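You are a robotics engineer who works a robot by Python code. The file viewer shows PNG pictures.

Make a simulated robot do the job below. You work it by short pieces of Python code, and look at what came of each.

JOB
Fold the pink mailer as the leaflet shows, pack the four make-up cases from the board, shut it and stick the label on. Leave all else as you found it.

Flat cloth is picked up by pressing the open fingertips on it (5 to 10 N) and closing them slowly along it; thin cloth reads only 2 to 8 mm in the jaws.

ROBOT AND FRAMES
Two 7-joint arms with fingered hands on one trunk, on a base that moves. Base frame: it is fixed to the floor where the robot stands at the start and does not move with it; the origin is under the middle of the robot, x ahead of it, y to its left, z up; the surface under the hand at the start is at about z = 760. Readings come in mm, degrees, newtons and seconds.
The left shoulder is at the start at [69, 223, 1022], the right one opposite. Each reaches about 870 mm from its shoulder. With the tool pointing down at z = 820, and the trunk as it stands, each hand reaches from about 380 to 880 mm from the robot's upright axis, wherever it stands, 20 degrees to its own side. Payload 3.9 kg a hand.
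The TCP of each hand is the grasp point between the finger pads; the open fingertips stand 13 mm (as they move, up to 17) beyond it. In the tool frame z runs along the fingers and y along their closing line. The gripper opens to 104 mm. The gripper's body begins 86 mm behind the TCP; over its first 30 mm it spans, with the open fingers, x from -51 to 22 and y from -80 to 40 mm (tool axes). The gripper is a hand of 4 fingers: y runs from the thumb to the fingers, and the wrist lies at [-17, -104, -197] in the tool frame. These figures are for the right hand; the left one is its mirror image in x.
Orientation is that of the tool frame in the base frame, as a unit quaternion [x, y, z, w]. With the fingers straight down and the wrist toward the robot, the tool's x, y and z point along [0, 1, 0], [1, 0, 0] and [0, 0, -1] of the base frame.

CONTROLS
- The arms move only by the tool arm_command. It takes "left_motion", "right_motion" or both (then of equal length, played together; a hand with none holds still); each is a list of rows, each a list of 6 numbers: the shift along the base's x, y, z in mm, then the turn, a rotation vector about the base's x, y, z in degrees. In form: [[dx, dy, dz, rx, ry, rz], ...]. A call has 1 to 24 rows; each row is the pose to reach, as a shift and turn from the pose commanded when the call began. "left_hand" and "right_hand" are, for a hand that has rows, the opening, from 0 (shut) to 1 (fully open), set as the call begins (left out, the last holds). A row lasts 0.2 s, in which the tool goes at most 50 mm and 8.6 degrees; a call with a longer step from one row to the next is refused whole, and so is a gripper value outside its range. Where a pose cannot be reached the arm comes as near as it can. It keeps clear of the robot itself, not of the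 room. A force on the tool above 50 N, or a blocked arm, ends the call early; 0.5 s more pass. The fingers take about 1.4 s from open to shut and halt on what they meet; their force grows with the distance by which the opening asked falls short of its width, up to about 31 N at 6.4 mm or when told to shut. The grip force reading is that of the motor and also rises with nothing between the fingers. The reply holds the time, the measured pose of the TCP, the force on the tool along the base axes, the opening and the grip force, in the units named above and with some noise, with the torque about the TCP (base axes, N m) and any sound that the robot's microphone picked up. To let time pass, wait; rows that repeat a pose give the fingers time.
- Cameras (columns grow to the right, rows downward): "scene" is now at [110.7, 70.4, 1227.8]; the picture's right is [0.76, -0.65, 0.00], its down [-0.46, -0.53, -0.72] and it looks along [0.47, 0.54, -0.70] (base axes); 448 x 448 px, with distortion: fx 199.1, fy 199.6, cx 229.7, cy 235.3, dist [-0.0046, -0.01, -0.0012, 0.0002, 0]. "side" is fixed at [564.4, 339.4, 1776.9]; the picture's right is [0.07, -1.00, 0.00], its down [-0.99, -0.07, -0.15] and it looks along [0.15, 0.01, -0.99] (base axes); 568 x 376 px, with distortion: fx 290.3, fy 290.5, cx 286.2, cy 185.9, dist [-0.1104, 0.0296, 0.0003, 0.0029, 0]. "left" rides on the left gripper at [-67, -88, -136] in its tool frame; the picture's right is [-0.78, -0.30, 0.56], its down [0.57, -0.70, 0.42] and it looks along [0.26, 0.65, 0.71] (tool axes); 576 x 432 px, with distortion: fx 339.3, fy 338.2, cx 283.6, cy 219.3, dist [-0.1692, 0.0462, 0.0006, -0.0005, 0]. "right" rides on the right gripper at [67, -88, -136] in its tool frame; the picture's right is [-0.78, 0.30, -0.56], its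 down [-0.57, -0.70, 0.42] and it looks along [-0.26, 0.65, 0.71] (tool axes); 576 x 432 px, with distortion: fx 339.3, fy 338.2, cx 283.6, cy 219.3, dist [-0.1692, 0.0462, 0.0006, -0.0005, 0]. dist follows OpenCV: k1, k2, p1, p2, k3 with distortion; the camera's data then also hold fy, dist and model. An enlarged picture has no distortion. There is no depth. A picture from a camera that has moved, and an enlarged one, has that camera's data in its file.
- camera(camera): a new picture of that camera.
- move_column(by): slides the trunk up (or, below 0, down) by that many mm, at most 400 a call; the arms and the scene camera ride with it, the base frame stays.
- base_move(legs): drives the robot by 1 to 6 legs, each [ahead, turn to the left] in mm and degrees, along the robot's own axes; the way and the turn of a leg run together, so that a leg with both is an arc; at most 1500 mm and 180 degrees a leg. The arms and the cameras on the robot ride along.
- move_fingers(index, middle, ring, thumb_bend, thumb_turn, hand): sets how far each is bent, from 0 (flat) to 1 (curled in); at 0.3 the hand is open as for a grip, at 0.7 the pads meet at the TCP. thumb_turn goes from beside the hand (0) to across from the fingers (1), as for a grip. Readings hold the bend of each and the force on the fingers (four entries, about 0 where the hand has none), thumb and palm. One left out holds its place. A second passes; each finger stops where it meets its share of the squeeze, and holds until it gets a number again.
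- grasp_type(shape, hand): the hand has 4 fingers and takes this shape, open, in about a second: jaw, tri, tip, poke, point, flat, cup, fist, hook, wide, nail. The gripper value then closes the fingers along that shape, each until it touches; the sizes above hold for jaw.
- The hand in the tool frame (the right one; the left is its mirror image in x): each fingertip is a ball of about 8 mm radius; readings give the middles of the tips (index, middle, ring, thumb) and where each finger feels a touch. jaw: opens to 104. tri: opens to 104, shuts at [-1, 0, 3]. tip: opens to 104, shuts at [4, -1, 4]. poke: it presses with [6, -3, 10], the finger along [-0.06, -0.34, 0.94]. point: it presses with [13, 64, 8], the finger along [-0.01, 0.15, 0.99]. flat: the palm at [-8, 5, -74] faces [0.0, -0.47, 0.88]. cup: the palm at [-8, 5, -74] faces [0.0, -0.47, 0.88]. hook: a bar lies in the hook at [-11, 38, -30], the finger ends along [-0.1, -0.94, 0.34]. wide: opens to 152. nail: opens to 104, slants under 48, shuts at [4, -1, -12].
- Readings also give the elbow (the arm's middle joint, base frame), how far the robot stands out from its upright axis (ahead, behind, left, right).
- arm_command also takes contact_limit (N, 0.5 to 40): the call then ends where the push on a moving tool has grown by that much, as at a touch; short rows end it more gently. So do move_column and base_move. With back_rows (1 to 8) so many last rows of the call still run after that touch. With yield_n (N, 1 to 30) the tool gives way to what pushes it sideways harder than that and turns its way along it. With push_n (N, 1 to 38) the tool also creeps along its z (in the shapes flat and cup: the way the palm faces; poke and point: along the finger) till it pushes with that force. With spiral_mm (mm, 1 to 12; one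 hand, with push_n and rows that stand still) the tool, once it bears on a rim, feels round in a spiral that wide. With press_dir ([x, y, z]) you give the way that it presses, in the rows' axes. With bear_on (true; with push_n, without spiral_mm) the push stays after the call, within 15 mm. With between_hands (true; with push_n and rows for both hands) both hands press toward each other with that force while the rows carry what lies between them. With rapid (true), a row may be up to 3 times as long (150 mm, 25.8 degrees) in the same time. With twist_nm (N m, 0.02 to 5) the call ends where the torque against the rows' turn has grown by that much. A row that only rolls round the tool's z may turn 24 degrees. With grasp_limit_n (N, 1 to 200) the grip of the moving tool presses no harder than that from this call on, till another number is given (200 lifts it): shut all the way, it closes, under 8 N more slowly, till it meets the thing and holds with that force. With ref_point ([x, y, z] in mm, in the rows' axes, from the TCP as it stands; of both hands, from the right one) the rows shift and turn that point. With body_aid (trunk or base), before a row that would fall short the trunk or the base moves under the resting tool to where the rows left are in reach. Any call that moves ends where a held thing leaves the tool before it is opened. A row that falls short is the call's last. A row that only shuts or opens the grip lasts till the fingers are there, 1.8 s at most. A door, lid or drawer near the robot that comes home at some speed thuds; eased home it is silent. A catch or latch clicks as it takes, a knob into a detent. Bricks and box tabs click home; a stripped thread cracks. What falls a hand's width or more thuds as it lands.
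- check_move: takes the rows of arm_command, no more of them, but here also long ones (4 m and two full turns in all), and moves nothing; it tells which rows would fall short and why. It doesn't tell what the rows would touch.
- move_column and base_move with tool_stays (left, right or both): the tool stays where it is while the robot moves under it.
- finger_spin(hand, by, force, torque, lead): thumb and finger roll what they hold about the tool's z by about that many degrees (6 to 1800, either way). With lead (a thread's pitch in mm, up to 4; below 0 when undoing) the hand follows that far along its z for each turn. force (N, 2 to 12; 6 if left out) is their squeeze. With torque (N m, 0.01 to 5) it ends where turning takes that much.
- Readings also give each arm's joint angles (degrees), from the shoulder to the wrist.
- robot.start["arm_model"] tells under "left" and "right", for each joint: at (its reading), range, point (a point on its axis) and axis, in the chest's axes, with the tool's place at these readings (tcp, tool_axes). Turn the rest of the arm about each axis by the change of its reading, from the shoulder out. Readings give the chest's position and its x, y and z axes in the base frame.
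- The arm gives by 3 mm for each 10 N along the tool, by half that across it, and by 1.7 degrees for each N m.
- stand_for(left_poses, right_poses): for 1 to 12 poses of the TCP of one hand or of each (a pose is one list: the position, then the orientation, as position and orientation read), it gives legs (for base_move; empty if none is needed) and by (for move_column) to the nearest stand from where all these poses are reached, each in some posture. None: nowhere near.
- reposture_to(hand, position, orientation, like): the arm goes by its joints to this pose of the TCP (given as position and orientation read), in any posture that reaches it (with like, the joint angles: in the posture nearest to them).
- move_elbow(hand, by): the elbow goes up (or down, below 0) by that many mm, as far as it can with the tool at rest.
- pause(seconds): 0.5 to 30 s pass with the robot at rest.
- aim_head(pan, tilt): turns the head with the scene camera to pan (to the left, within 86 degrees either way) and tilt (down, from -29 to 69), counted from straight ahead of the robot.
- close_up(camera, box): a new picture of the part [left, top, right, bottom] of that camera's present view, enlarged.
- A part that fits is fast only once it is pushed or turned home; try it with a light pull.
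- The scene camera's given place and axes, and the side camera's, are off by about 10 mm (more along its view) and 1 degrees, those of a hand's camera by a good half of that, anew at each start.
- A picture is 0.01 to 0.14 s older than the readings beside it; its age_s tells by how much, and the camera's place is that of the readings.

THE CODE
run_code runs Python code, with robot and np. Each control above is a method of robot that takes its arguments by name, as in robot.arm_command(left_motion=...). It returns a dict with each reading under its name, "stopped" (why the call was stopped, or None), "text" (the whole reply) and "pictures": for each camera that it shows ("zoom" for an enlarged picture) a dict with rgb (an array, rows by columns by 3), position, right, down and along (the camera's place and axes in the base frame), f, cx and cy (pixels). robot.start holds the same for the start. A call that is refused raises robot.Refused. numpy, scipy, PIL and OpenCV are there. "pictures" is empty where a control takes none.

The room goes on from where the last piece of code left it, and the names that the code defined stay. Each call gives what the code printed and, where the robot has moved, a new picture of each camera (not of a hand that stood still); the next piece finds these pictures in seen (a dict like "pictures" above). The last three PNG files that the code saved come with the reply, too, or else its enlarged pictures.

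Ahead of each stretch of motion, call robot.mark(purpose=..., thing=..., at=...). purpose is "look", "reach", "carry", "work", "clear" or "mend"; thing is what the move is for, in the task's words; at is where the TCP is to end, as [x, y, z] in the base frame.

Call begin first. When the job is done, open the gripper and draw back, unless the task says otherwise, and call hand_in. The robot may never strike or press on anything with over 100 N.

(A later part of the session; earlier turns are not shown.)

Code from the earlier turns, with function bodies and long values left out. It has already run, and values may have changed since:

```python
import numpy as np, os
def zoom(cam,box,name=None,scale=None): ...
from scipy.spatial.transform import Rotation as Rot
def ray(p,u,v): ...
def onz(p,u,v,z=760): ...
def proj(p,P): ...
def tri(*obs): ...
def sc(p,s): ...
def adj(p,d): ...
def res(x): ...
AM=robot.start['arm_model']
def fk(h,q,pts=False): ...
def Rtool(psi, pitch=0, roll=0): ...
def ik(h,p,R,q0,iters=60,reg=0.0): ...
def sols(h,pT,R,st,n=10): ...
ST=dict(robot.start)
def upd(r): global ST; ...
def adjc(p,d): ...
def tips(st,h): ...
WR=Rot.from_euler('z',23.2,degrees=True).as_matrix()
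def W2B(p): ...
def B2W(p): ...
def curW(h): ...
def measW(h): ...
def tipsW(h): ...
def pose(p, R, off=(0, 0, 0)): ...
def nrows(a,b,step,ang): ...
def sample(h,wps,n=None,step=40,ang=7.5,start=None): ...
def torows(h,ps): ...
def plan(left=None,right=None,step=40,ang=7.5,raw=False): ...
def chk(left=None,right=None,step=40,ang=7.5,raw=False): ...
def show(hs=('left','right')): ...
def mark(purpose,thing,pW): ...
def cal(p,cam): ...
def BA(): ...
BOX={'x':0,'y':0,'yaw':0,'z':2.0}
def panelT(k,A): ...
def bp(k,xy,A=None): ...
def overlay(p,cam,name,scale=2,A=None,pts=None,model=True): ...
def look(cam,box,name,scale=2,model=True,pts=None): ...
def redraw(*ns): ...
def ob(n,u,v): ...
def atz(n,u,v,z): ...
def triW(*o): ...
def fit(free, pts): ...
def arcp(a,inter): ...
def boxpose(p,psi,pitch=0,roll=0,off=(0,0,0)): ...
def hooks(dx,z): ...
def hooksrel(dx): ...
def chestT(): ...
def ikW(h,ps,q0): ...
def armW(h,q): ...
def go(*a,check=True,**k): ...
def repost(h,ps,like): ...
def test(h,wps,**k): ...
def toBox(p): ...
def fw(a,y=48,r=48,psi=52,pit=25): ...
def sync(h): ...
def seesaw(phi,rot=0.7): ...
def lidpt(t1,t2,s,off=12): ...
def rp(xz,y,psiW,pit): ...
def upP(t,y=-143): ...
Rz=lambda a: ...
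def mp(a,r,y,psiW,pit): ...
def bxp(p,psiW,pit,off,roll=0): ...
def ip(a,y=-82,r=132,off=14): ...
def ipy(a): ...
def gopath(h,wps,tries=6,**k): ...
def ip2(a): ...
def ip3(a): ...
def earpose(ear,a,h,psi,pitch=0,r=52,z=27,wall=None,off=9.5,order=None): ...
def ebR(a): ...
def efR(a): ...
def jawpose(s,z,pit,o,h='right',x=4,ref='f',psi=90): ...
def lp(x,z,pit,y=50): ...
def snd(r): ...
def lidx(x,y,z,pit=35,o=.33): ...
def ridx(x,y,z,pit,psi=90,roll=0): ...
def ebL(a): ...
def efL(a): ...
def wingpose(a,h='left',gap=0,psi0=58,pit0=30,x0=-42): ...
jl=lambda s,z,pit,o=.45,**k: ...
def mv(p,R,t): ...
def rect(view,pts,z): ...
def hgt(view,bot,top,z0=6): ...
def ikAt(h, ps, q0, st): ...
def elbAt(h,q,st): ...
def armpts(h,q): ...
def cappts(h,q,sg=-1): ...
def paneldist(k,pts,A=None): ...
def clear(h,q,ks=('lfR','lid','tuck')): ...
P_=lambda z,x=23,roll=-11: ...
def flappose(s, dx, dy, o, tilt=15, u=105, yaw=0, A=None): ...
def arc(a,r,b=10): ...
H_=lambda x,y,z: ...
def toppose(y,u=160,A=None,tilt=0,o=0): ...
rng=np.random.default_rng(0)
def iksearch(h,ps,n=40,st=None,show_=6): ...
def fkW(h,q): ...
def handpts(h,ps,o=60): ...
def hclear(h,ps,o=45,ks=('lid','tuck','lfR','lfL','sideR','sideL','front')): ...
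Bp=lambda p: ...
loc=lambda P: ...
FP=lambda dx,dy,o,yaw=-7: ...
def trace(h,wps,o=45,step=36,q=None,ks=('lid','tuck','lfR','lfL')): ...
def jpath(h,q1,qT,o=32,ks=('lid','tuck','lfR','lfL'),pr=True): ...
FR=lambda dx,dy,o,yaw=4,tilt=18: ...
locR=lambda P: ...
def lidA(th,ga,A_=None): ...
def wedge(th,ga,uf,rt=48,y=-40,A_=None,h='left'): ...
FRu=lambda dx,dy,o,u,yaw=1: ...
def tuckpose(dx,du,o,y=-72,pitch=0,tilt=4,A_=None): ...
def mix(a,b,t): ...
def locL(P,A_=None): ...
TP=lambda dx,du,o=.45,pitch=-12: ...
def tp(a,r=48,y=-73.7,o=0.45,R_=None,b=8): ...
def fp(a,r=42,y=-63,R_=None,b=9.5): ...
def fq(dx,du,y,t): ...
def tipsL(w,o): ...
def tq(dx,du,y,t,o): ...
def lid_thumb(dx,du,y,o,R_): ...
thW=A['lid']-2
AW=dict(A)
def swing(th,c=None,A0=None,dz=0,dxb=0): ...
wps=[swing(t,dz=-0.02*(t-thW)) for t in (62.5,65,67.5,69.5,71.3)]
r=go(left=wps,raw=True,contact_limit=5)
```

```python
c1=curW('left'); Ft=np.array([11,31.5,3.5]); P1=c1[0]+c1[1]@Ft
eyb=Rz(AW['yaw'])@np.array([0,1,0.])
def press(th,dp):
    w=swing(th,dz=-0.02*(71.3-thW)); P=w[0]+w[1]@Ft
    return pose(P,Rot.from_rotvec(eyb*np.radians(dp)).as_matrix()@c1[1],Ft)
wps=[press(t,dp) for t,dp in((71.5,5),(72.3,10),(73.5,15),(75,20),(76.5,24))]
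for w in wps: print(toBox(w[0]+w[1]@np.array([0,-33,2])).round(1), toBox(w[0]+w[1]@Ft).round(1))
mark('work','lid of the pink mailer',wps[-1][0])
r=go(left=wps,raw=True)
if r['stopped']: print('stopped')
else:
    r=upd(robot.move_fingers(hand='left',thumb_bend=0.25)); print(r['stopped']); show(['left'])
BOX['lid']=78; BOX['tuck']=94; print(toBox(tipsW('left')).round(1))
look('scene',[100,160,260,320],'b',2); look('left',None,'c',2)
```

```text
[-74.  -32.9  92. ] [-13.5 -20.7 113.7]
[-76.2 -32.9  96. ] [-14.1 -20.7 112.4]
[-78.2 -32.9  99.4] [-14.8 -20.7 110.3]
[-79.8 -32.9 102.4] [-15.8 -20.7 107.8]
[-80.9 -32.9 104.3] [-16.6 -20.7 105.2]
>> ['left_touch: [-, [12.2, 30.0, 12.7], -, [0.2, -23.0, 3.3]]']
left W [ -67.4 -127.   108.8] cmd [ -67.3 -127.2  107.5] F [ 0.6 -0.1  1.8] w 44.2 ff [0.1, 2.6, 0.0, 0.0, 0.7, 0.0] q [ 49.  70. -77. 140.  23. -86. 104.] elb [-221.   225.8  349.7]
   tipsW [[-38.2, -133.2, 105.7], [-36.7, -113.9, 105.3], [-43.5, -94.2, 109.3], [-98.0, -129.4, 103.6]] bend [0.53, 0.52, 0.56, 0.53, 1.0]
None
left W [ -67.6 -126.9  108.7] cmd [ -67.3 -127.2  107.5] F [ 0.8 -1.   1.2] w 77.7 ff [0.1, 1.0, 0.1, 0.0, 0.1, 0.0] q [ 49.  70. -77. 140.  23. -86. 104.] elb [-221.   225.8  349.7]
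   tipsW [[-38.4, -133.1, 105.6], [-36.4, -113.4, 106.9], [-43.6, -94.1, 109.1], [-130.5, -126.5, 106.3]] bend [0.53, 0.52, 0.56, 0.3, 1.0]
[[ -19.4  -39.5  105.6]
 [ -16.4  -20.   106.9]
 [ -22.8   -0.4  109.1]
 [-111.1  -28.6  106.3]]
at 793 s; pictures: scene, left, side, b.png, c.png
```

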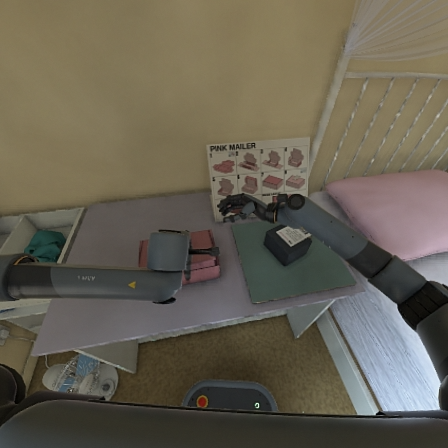

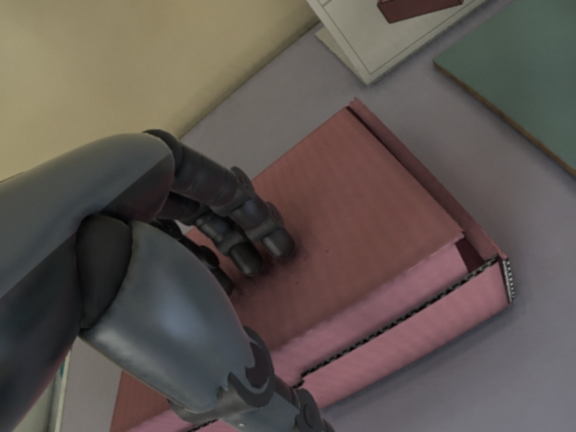

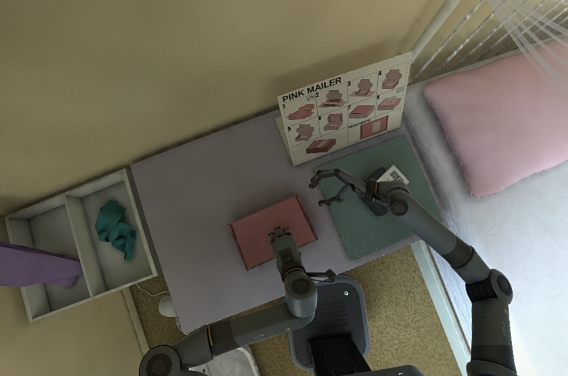

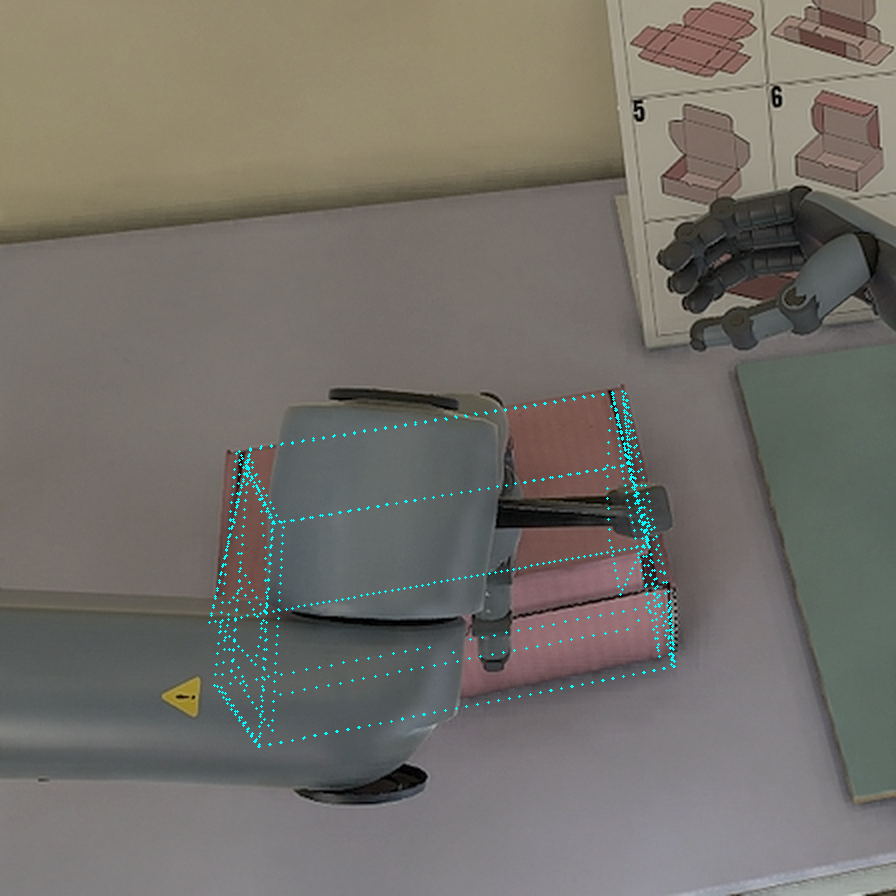

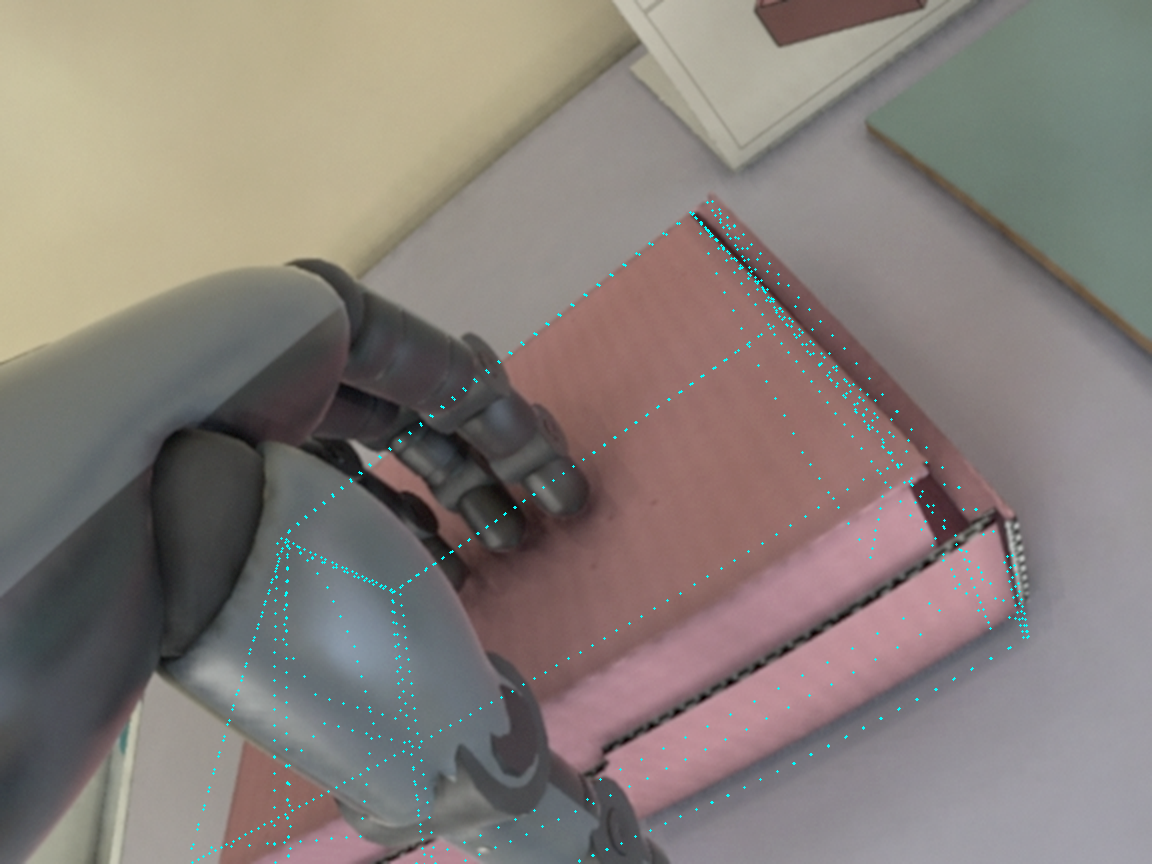

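```python
c2=curW('left')
wps=[(c2[0]+np.array([-0.12*d,0,-d]),c2[1]) for d in (4,8,12,15,18,20,21.5)]
mark('work','lid of the pink mailer',wps[-1][0])
r=go(left=wps,raw=True,contact_limit=8)
print(r['stopped'],r.get('left_touch'),toBox(tipsW('left')).round(1)); print([l for l in r['text'].split('\n') if 'sound' in l or 'click' in l])
BOX['lid']=92; BOX['tuck']=92
look('scene',[100,160,260,320],'b',2,False); look('left',None,'c',2,False); look('side',[200,160,380,290],'a',1.5,False)
```

```text
>> ['left_touch: [[-14.5, 29.5, 13.2], [13.8, 29.8, 12.6], -, -]']
left W [ -70.  -127.    86.8] cmd [ -69.9 -127.2   86. ] F [0.7 0.1 1.9] w 78.3 ff [0.3, 1.5, 0.0, 0.0, 0.0, 0.0] q [ 47.  69. -79. 138.  19. -85. 105.] elb [-227.8  223.6  334.6]
   tipsW [[-40.8, -133.1, 83.8], [-38.8, -113.5, 85.2], [-46.1, -94.2, 87.4], [-132.9, -126.6, 84.0]] bend [0.54, 0.51, 0.56, 0.35, 1.0]
None [[-14.5, 29.5, 13.2], [13.8, 29.8, 12.6], None, None] [[ -21.7  -39.5   83.8]
 [ -18.9  -19.9   85.2]
 [ -25.2   -0.3   87.4]
 [-113.5  -28.6   84. ]]
[]
at 795 s; pictures: scene, left, side, b.png, c.png, a.png
```

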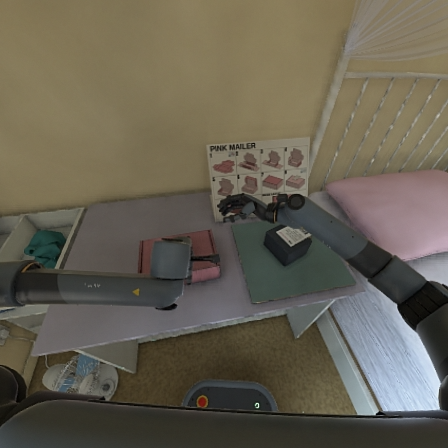

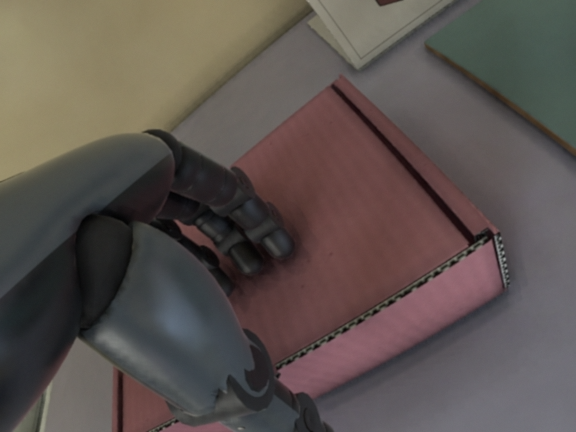

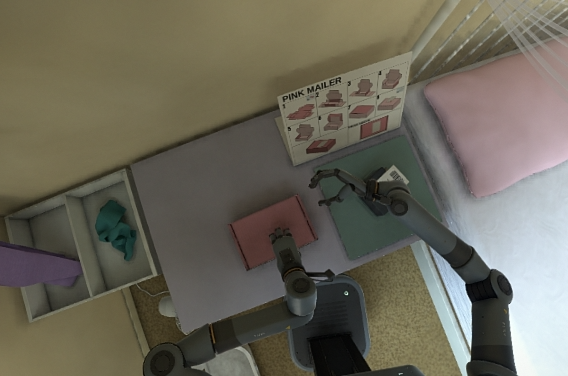

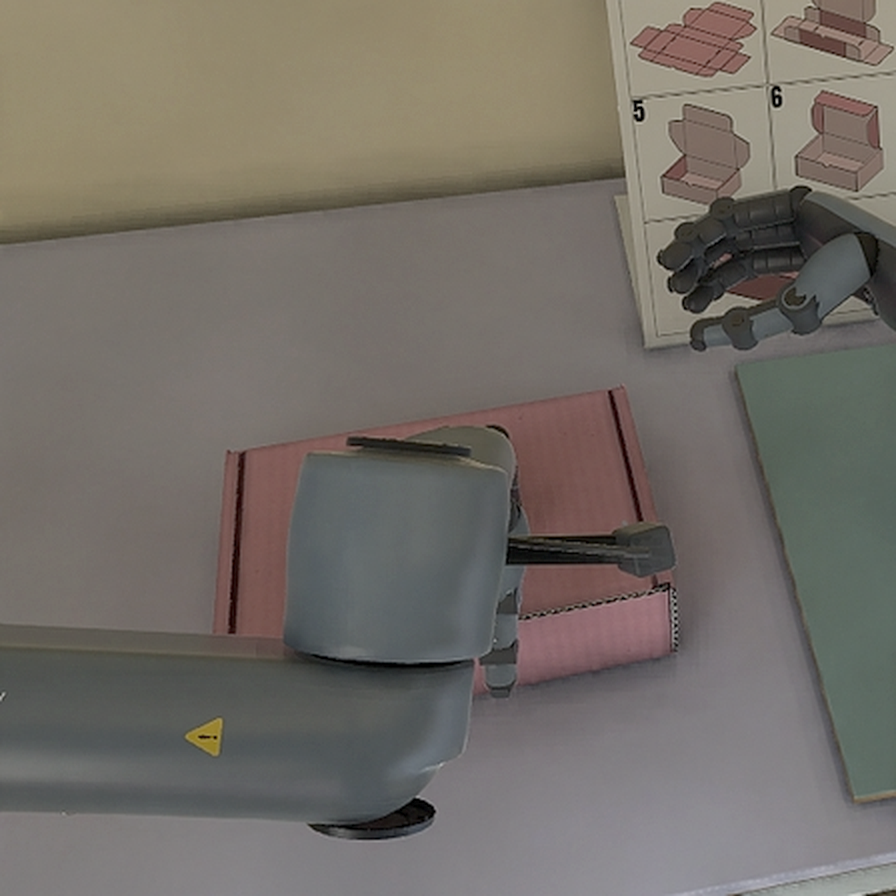

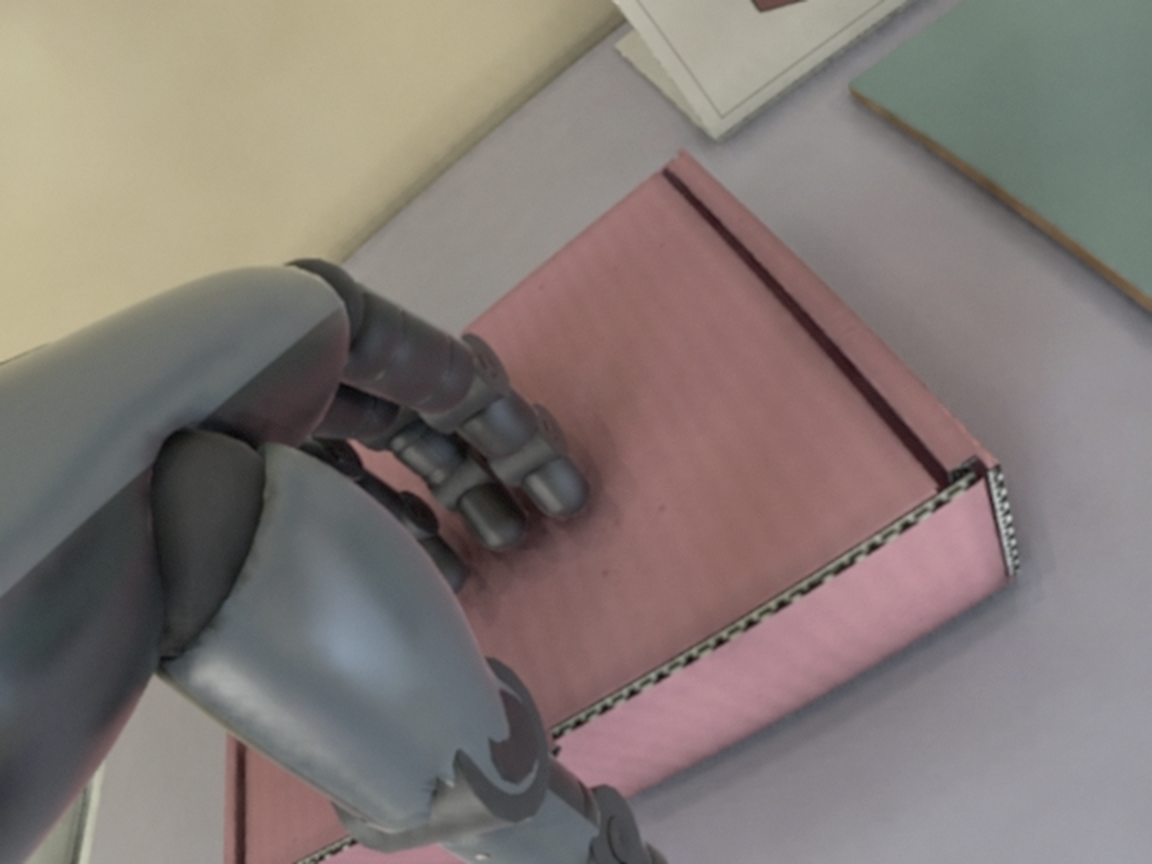

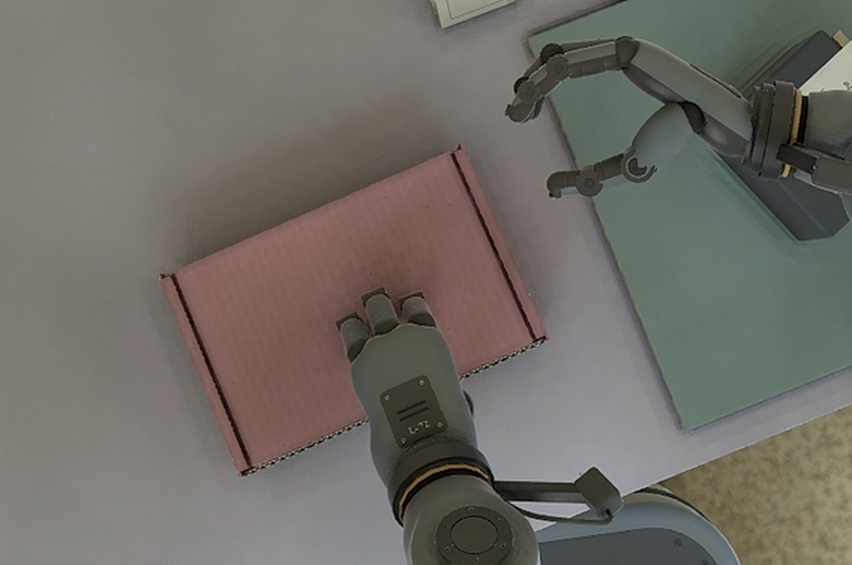

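```python
c2=curW('left')
wps=[(c2[0]+np.array([0,0,-d]),c2[1]) for d in (1,2,3,3,3,3)]
mark('work','lid of the pink mailer',wps[-1][0])
r=go(left=wps,raw=True,contact_limit=5)
print(r['stopped'],r.get('left_touch'),toBox(tipsW('left')).round(1)); print([l for l in r['text'].split('\n') if 'sound' in l or 'click' in l])
look('left',[260,40,560,340],'c',1,False)
```

```text
>> ['left_mean force: [0.09, 0.4, 3.62]', 'left_touch: [[-13.8, 29.6, 13.2], [12.4, 30.3, 12.4], -, -]', 'right_mean force: [0.01, -0.02, -0.11]']
left W [ -70.1 -128.3   83.4] cmd [ -69.9 -127.2   83. ] F [-0.3  0.2  2.9] w 77.9 ff [1.1, 2.1, 0.0, 0.1, 0.0, 0.0] q [ 47.  68. -79. 138.  18. -85. 106.] elb [-225.7  225.5  331.1]
   tipsW [[-40.9, -134.4, 80.4], [-38.9, -114.7, 81.7], [-46.2, -95.4, 83.9], [-133.0, -127.8, 80.7]] bend [0.54, 0.52, 0.56, 0.35, 1.0]
None [[-13.8, 29.6, 13.2], [12.4, 30.3, 12.4], None, None] [[ -21.9  -40.7   80.4]
 [ -19.   -21.2   81.7]
 [ -25.4   -1.5   83.9]
 [-113.6  -29.8   80.7]]
[]
at 797 s; pictures: scene, side, c.png
```

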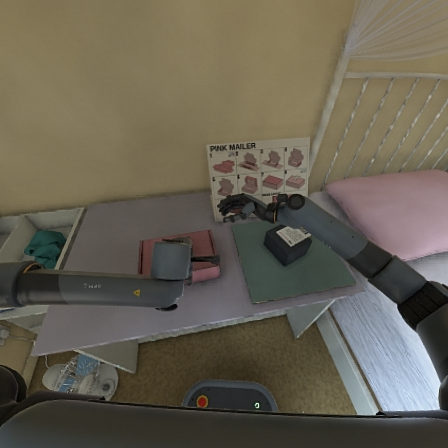

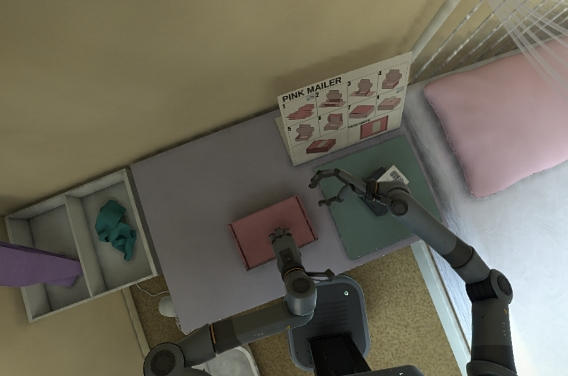

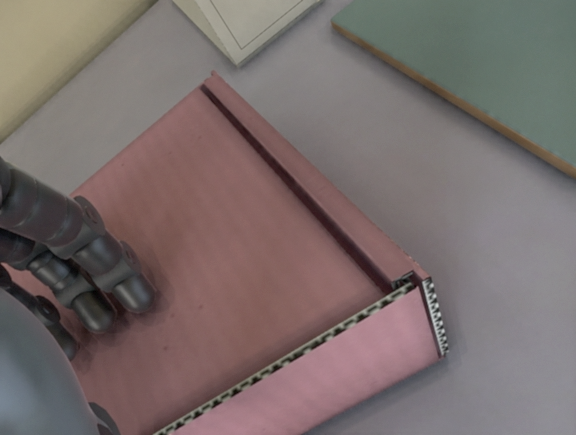

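```python
look('scene',[255,205,325,275],'b',2,False); look('scene',[205,135,320,230],'a',2,False)
```

```text
at 797 s; pictures: b.png, a.png
```

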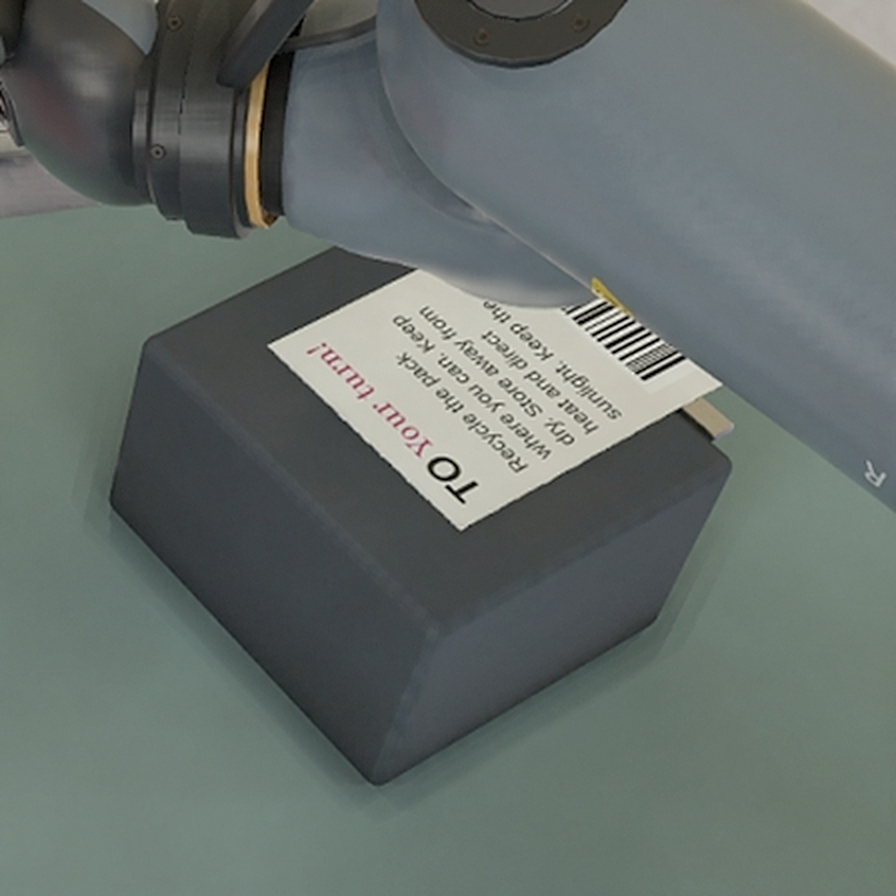

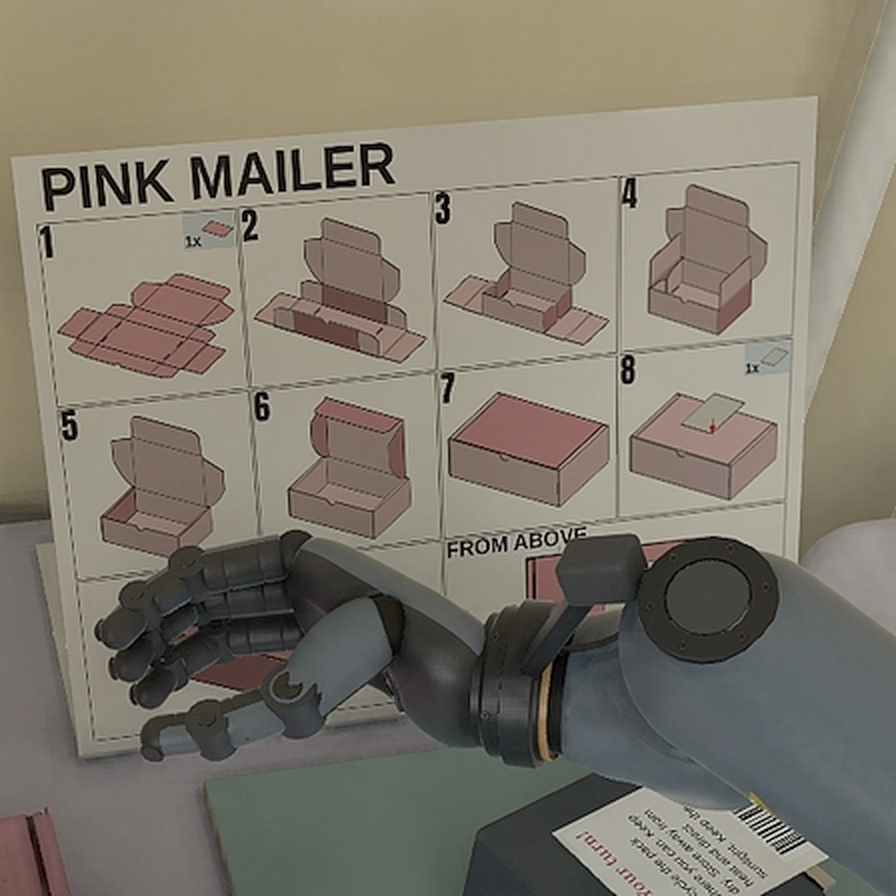

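```python
look('side',[300,160,380,215],'a',1.5,False)
pR,RR=measW('right'); print(ST['right_fingertips'],ST['right_bend'])
LABF=np.array([20.3,-554.4,83.5]); LAZ=112.5
def pickpose(psi,pitch,d=9,s=0,dz=0):
    u=Rz(LAZ)@np.array([1,0,0.]); v=Rz(LAZ)@np.array([0,1,0.])
    return pose(LABF+u*d+v*s+[0,0,dz],Rtool(psi,pitch),(-1,0,3))
def placepose(psi_pick,pitch,d=9,h=None):
    sl=np.radians(90-pitch); L=113-d
    return boxpose((56.5-L*np.cos(sl),-20,75+L*np.sin(sl)),psi_pick-LAZ,pitch,0,(-1,0,3))
def q7(ps): return [float(x) for x in np.r_[W2B(ps[0]),Rot.from_matrix(WR@ps[1]).as_quat()]]
for psi,p in ((112,70),(100,70),(90,70),(100,60),(90,60)):
    t=robot.stand_for(right_poses=[q7(pickpose(psi,p))]); t2=robot.stand_for(right_poses=[q7(pickpose(psi,p)),q7(placepose(psi,65))])
    print(psi,p,{k:v for k,v in t.items() if k in('legs','by')} if t else t,{k:v for k,v in t2.items() if k in('legs','by')} if t2 else t2)
```

```text
[[8.6, 28.3, 4.5], [-10.5, 27.0, 4.5], [-32.8, 28.3, -0.2], [-0.1, -28.9, 3.5]] [0.55, 0.55, 0.55, 0.55, 1.0]
112 70 {'legs': [[0.0, -18.4], [237.2, 0.0], [0.0, 18.4]], 'by': -200.0} {'legs': [[0.0, -26.6], [167.7, 0.0], [0.0, 56.6]], 'by': -200.0}
100 70 {'legs': [[0.0, -18.4], [237.2, 0.0], [0.0, 18.4]], 'by': -100.0} {'legs': [[0.0, -26.6], [167.7, 0.0], [0.0, 56.6]], 'by': -200.0}
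90 70 {'legs': [[0.0, -26.6], [167.7, 0.0], [0.0, 26.6]], 'by': -200.0} {'legs': [[0.0, -45.0], [106.1, 0.0], [0.0, 75.0]], 'by': -300.0}
100 60 {'legs': [[0.0, -18.4], [237.2, 0.0], [0.0, 18.4]], 'by': -100.0} {'legs': [[0.0, -18.4], [237.2, 0.0], [0.0, 48.4]], 'by': 0.0}
90 60 {'legs': [[0.0, -26.6], [167.7, 0.0], [0.0, 26.6]], 'by': -200.0} {'legs': [[225.0, 0.0], [0.0, 15.0]], 'by': 0.0}
at 797 s; pictures: scene, side, a.png
```

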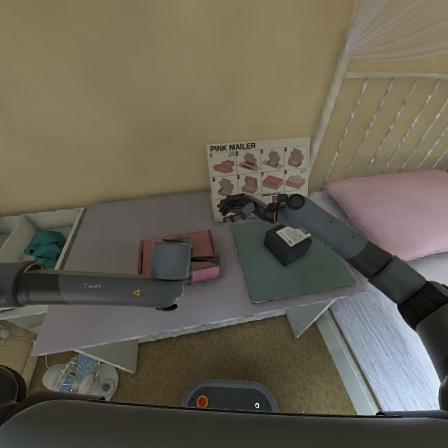

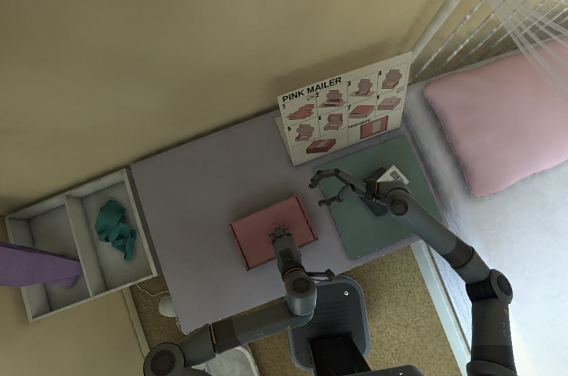

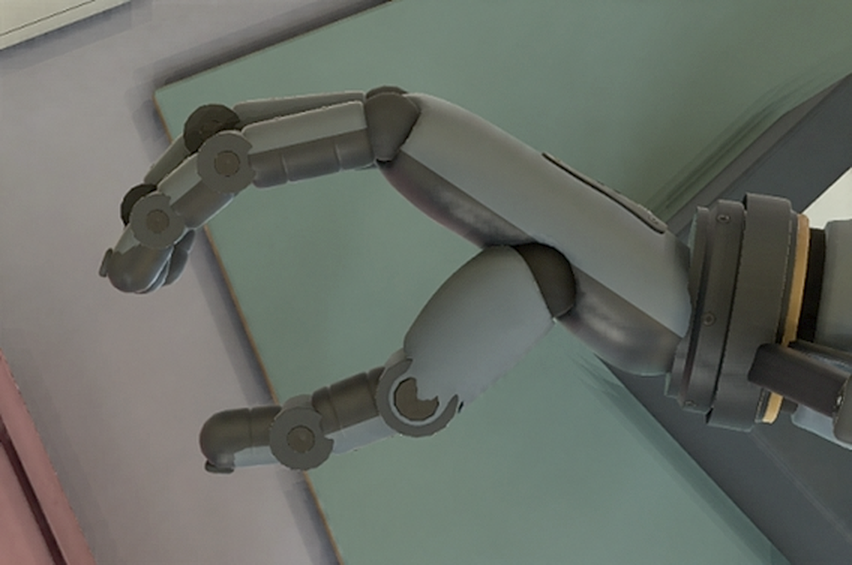

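```python
import itertools,time
rgR=np.array(AM['right']['range']); print(rgR.tolist())
def stand(d,turn,dz):
    h0=-12.3; t=np.radians(turn)
    if abs(turn)<1e-6: dx,dy=d,0
    else: Rr=d/t; dx,dy=Rr*np.sin(t),Rr*(1-np.cos(t))
    p=np.array([-555.9,-172.5,0])+Rz(h0)@np.array([dx,dy,0]); return (p[0],p[1],h0+turn,392.8+dz)
def best(h,ps,st,n=10,seeds=()):
    rg=np.array(AM[h]['range']);S=[]
    for i in range(n+len(seeds)):
        q0=np.array(seeds[i],float) if i<len(seeds) else rg[:,0]+(rg[:,1]-rg[:,0])*rng.uniform(.15,.85,7)
        q,e=ikAt(h,ps,q0,st)
        if e<1: S.append((round(min(np.min(q-rg[:,0]),np.min(rg[:,1]-q))),q.round().astype(int).tolist(),elbAt(h,q,st).round().astype(int).tolist()))
    S.sort(key=lambda s:-s[0]); return S
t0=time.time()
for d,turn,dz in ((150,0,-150),(150,15,-150),(170,15,-100),(180,0,-200),(130,20,-200)):
    st=stand(d,turn,dz); print('stand',d,turn,dz,np.round(st))
    for psi in (90,102):
        print('  pick',psi,best('right',pickpose(psi,68),st)[:2]); print('  place',best('right',placepose(psi,68),st)[:2])
print(time.time()-t0)
```

```text
[[-66.0, 170.0], [-23.0, 147.0], [-147.0, 147.0], [2.0, 144.0], [-164.0, 164.0], [-115.0, 115.0], [-172.0, 172.0]]
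stand 150 0 -150 [-409. -204.  -12.  243.]
  pick 90 [(14, [30, 60, -42, 67, -7, 101, 74], [-299, -690, 122]), (9, [23, 43, 5, 74, 149, -106, -72], [-297, -651, 65])]
  place [(12, [-2, -11, -83, 96, -107, -85, 74], [-375, -356, -36]), (11, [22, -10, -89, 96, -88, -104, 71], [-273, -378, -19])]
  pick 102 [(1, [43, 57, -57, 56, -4, 114, 72], [-249, -677, 139]), (1, [44, 58, -60, 56, -2, 114, 71], [-248, -679, 144])]
  place [(22, [9, -1, -86, 106, -94, -83, 73], [-333, -411, -42]), (6, [-60, -10, -88, 122, 25, 34, -92], [-587, -275, 88])]
stand 150 15 -150 [-407. -185.    3.  243.]
  pick 90 [(9, [-1, 60, -3, 71, -16, 106, 80], [-291, -653, 96]), (8, [22, 92, -66, 79, 20, 107, 50], [-256, -688, 240])]
  place [(14, [-38, -9, -82, 124, 44, 64, -113], [-490, -321, 13]), (14, [-38, -9, -82, 124, 44, 64, -113], [-491, -320, 14])]
  pick 102 []
  place [(28, [-10, 5, -74, 116, -110, -75, 75], [-372, -402, -44]), (8, [-58, -7, -83, 131, 29, 41, -96], [-560, -314, 79])]
stand 170 15 -100 [-387. -187.    3.  293.]
  pick 90 [(9, [0, 77, -35, 73, 4, 106, 56], [-268, -683, 214]), (8, [-4, 63, -13, 69, -12, 107, 69], [-282, -661, 156])]
  place [(22, [-15, -1, -73, 102, -119, -86, 82], [-375, -372, 12]), (5, [12, 3, -85, 101, -97, -110, 74], [-242, -384, 10])]
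  pick 102 []
  place [(32, [-9, 9, -77, 111, -110, -82, 82], [-345, -426, 5]), (30, [-19, 7, -72, 111, -119, -73, 87], [-398, -415, 16])]
stand 180 0 -200 [-380. -211.  -12.  193.]
  pick 90 [(19, [37, 79, -60, 85, 10, 96, 65], [-300, -729, 156]), (19, [39, 80, -64, 85, 12, 96, 64], [-298, -730, 164])]
  place [(10, [-51, -13, -98, 118, 35, 55, -112], [-530, -281, 11]), (7, [26, -15, -91, 100, -88, -108, 62], [-229, -359, -55])]
  pick 102 [(8, [39, 68, -55, 73, 1, 107, 74], [-260, -712, 121]), (7, [45, 71, -65, 74, 6, 108, 70], [-257, -716, 141])]
  place [(16, [-19, -7, -85, 111, -115, -62, 70], [-429, -360, -78]), (16, [-36, -7, -82, 113, -131, -50, 80], [-495, -335, -44])]
stand 130 20 -200 [-427. -178.    8.  193.]
  pick 90 [(10, [-8, 65, 5, 73, -9, 105, 83], [-293, -652, 73]), (10, [-12, 82, -12, 76, 9, 105, 69], [-291, -674, 146])]
  place [(20, [7, -2, -71, 113, -103, -95, 60], [-288, -343, -92]), (14, [-13, -9, -68, 114, -118, -78, 66], [-388, -325, -84])]
  pick 102 []
  place [(21, [-18, -1, -68, 123, -113, -66, 68], [-409, -365, -86]), (21, [8, 7, -74, 123, -96, -89, 61], [-278, -387, -94])]
8.275056600570679
at 797 s; pictures: none, as the robot has not moved
```

```python
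ST0=stand(0,0,0)
def rel(ps,st):
    # pose seen from stand st, expressed at the present stand
    c,Rc=chestT(); cw=B2W(c); hd=np.degrees(np.arctan2(*(WR.T@Rc[:,0])[[1,0]]))
    Q=Rz(hd-st[2]); return Q@(ps[0]-np.array([st[0],st[1],st[3]]))+cw, Q@ps[1]
def ok(st,**k):
    t=robot.stand_for(**{h+'_poses':[q7(rel(p,st)) for p in v] for h,v in k.items()})
    return None if not t else (t.get('legs'),t.get('by'))
def pinpose(psi,pitch,x=46,o=0.3,z=86): return boxpose((x,-20,z),psi,pitch,0,(0,8+52*o,3.5))
for d,turn,dz in ((0,0,0),(0,15,0),(0,30,0),(0,15,-100),(60,25,-50),(-50,15,0),(170,30,-100),(170,30,0)):
    st=stand(d,turn,dz); print('stand',d,turn,dz,np.round(st), ok(st,right=[placepose(90,68)]))
    print('  place',best('right',placepose(90,68),st)[:3])
    print('  pin',best('left',pinpose(-70,15),st,6)[:2])
print(ok(stand(170,0,-170),right=[pickpose(90,68),pickpose(90,68,-50)]))
```

```text
stand 0 0 0 [-556. -172.  -12.  393.] ([[0.0, -90.0], [-75.0, 0.0], [0.0, 90.0]], 0.0)
  place [(16, [18, -7, -72, 67, -92, -85, 103], [-430, -358, 125]), (12, [9, -11, -63, 68, -105, -77, 104], [-464, -339, 119]), (10, [0, -13, -64, 90, 72, 69, -96], [-505, -321, 116])]
  pin [(27, [20, 74, -34, 117, 91, -34, -26], [-297, 273, 317]), (26, [9, 10, 9, 114, 52, -89, -44], [-353, 67, 117])]
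stand 0 15 0 [-556. -172.    3.  393.] ([], 0.0)
  place [(25, [11, 2, -62, 78, -95, -88, 99], [-405, -370, 111]), (21, [5, -2, -55, 78, -104, -81, 100], [-437, -355, 107]), (16, [-5, -7, -55, 100, 70, 72, -98], [-487, -336, 108])]
  pin [(58, [58, 60, -79, 86, -45, 30, 110], [-287, 261, 342]), (58, [59, 60, -80, 86, -44, 29, 109], [-286, 261, 344])]
stand 0 30 0 [-556. -172.   18.  393.] ([], 0.0)
  place [(23, [-8, 0, -42, 89, -111, -80, 100], [-443, -353, 103]), (18, [-13, -5, -37, 89, -119, -73, 103], [-473, -334, 108]), (12, [14, 17, -64, 89, -83, -103, 97], [-322, -392, 120])]
  pin [(44, [76, 38, -84, 87, 120, -29, -44], [-305, 234, 371]), (37, [85, 37, -110, 76, -1, 26, 83], [-293, 221, 397])]
stand 0 15 -100 [-556. -172.    3.  293.] ([], 100.0)
  place [(12, [-6, -11, -48, 93, -115, -66, 88], [-485, -313, 13]), (5, [-14, -18, -45, 94, -126, -58, 92], [-521, -285, 26]), (2, [-22, -21, -55, 112, 57, 53, -107], [-552, -267, 41])]
  pin [(49, [66, 66, -75, 92, -50, 36, 123], [-291, 273, 288]), (33, [76, 70, -78, 111, 114, -30, -28], [-292, 273, 331])]
stand 60 25 -50 [-496. -172.   13.  343.] ([], 0.0)
  place [(27, [-6, 4, -56, 98, -107, -87, 89], [-393, -373, 53]), (19, [-18, -4, -48, 99, -121, -74, 95], [-457, -344, 64]), (10, [-30, -13, -43, 100, -136, -64, 103], [-508, -307, 89])]
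  pin [(43, [57, 52, -66, 92, -67, 39, 129], [-286, 280, 273]), (31, [87, 58, -96, 113, 116, -18, -30], [-261, 272, 398])]
stand -50 15 0 [-606. -168.    3.  393.] ([], 0.0)
  place [(15, [32, 9, -76, 74, -69, -100, 104], [-359, -381, 150]), (15, [32, 9, -76, 74, -69, -100, 104], [-357, -381, 151]), (12, [36, 10, -80, 75, -64, -103, 105], [-344, -382, 160])]
  pin [(62, [57, 50, -71, 71, -50, 38, 110], [-315, 232, 314]), (53, [41, 40, -39, 91, 84, -53, -36], [-344, 212, 241])]
stand 170 30 -100 [-388. -165.   18.  293.] ([], 100.0)
  place [(27, [-26, 4, -64, 112, -124, -88, 84], [-369, -377, 25]), (20, [-43, -3, -58, 114, -138, -76, 95], [-444, -353, 67]), (18, [-48, -5, -57, 114, -143, -73, 99], [-462, -343, 82])]
  pin [(29, [70, 64, -79, 115, -66, 30, 141], [-233, 327, 297]), (29, [68, 63, -76, 115, -68, 32, 143], [-234, 327, 288])]
stand 170 30 0 [-388. -165.   18.  393.] ([], 0.0)
  place [(23, [-35, 0, -54, 98, -132, -86, 106], [-408, -367, 143]), (2, [-3, 13, -75, 96, -103, -113, 92], [-251, -395, 105]), (1, [-2, 16, -82, 118, 68, 114, -111], [-244, -404, 106])]
  pin [(38, [19, 31, -33, 106, -107, 64, 133], [-312, 227, 159]), (16, [45, 55, -68, 128, 68, -35, -9], [-263, 316, 289])]
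([[0.0, -45.0], [106.1, 0.0], [0.0, 45.0]], 0.0)
at 797 s; pictures: scene, side
```

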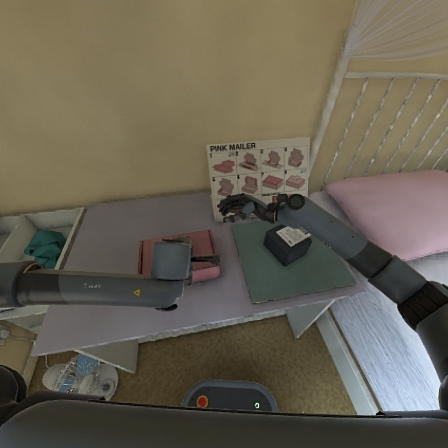

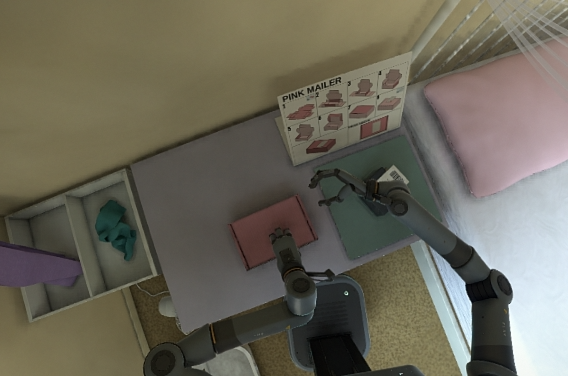

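```python
def legs2(legs,dz,st=None):
    x,y,h,z=ST0 if st is None else st
    for d,turn in legs:
        t=np.radians(turn)
        dx,dy=(d,0) if abs(turn)<1e-6 else (d/t*np.sin(t),d/t*(1-np.cos(t)))
        p=Rz(h)@np.array([dx,dy,0]); x+=p[0];y+=p[1];h+=turn
    return (x,y,h,z+dz)
for legs,dz in (([[190,0]],-170),([[200,-10]],-170),([[100,-30],[100,30]],-150),([[100,-30],[100,40]],-150),([[90,-40],[100,45]],-150),([[110,-35],[110,40]],-100)):
    st=legs2(legs,dz); print(legs,dz,np.round(st),ok(st,right=[pickpose(90,68),pickpose(90,68,-24),pickpose(90,68,-24,0,90)]))
    for ps in (pickpose(90,68),pickpose(90,68,-24)): print('   ',best('right',ps,st,0,[[37,79,-60,85,10,96,65]]))
    for l2 in ([[-130,30]],[[-60,35]]):
        s2=legs2(l2,-dz,st); print('   back',l2,np.round(s2),ok(s2,right=[placepose(90,68)],left=[pinpose(-70,15)]),best('right',placepose(90,68),s2,0,[[5,0,-55,80,-104,-81,100]]))
```

```text
[[190, 0]] -170 [-370. -213.  -12.  223.] ([[75.0, 0.0]], 0.0)
    [(18, [34, 78, -61, 84, 9, 97, 62], [-294, -730, 176])]
    [(13, [37, 75, -62, 75, 9, 102, 64], [-278, -726, 168])]
   back [[-130, 30]] [-499. -219.   18.  393.] ([], 0.0) [(22, [-3, -1, -54, 84, -107, -93, 96], [-368, -383, 104])]
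   back [[-60, 35]] [-429. -218.   23.  393.] ([], 0.0) [(14, [-10, 1, -59, 89, -112, -101, 95], [-320, -393, 105])]
[[200, -10]] -170 [-365. -232.  -22.  223.] ([[75.0, 0.0]], 0.0)
    [(21, [45, 63, -65, 79, 3, 94, 68], [-304, -738, 143])]
    [(15, [47, 60, -65, 69, 3, 100, 69], [-287, -733, 140])]
   back [[-130, 30]] [-493. -216.    8.  393.] ([], 0.0) [(18, [-1, -5, -60, 79, -108, -90, 98], [-388, -377, 107])]
   back [[-60, 35]] [-424. -227.   13.  393.] ([], 0.0) [(18, [-8, -4, -65, 82, -112, -97, 96], [-341, -390, 107])]
[[100, -30], [100, 30]] -150 [-380. -263.  -12.  243.] ([], -100.0)
    [(26, [34, 75, -62, 88, 7, 89, 60], [-294, -776, 181])]
    [(20, [36, 72, -63, 80, 7, 95, 62], [-282, -772, 176])]
   back [[-130, 30]] [-509. -269.   18.  393.] ([], 0.0) [(14, [3, -9, -53, 72, -107, -94, 98], [-363, -384, 112])]
   back [[-60, 35]] [-439. -269.   23.  393.] ([], 0.0) [(14, [-5, -7, -58, 78, -111, -101, 95], [-317, -393, 109])]
[[100, -30], [100, 40]] -150 [-377. -255.   -2.  243.] ([], 0.0)
    [(22, [20, 91, -59, 95, 15, 93, 50], [-271, -769, 234])]
    [(17, [22, 88, -59, 87, 15, 98, 53], [-261, -767, 224])]
   back [[-130, 30]] [-503. -283.   28.  393.] ([[75.0, 0.0]], 0.0) [(17, [1, -6, -48, 77, -107, -98, 96], [-338, -390, 108])]
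   back [[-60, 35]] [-434. -271.   33.  393.] ([], 0.0) [(10, [-7, -3, -53, 84, -111, -105, 94], [-292, -396, 106])]
[[90, -40], [100, 45]] -150 [-397. -268.   -7.  243.] ([], -100.0)
    [(26, [30, 80, -61, 90, 10, 89, 57], [-289, -779, 195])]
    [(20, [32, 77, -62, 82, 10, 95, 59], [-278, -776, 189])]
   back [[-130, 30]] [-524. -285.   23.  393.] ([[75.0, 0.0]], 0.0) [(14, [5, -9, -48, 72, -106, -95, 98], [-358, -385, 113])]
   back [[-60, 35]] [-455. -279.   28.  393.] ([], 0.0) [(13, [-3, -6, -53, 79, -110, -102, 95], [-313, -394, 108])]
[[110, -35], [110, 40]] -100 [-366. -276.   -7.  293.] ([], 0.0)
    [(25, [25, 78, -63, 91, 7, 90, 50], [-271, -786, 231])]
    [(20, [27, 77, -63, 83, 8, 95, 52], [-261, -784, 226])]
   back [[-130, 30]] [-494. -293.   23.  393.] ([], 0.0) [(13, [3, -10, -51, 71, -108, -98, 97], [-341, -389, 114])]
   back [[-60, 35]] [-424. -286.   28.  393.] ([], 0.0) [(10, [-5, -8, -56, 77, -112, -105, 95], [-296, -395, 110])]
at 797 s; pictures: scene, side
```

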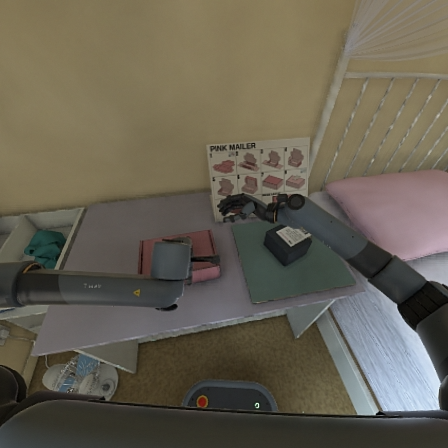

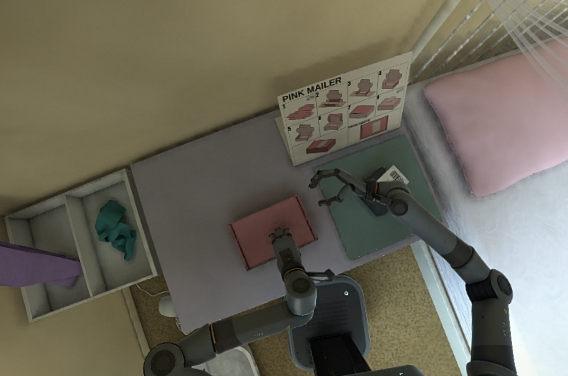

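```python
look('side',[270,256,450,376],'a',1.3,False); look('side',[400,20,568,240],'c',1.3,False); look('scene',[290,130,448,330],'b',1.6,False)
```

```text
at 797 s; pictures: a.png, c.png, b.png
```

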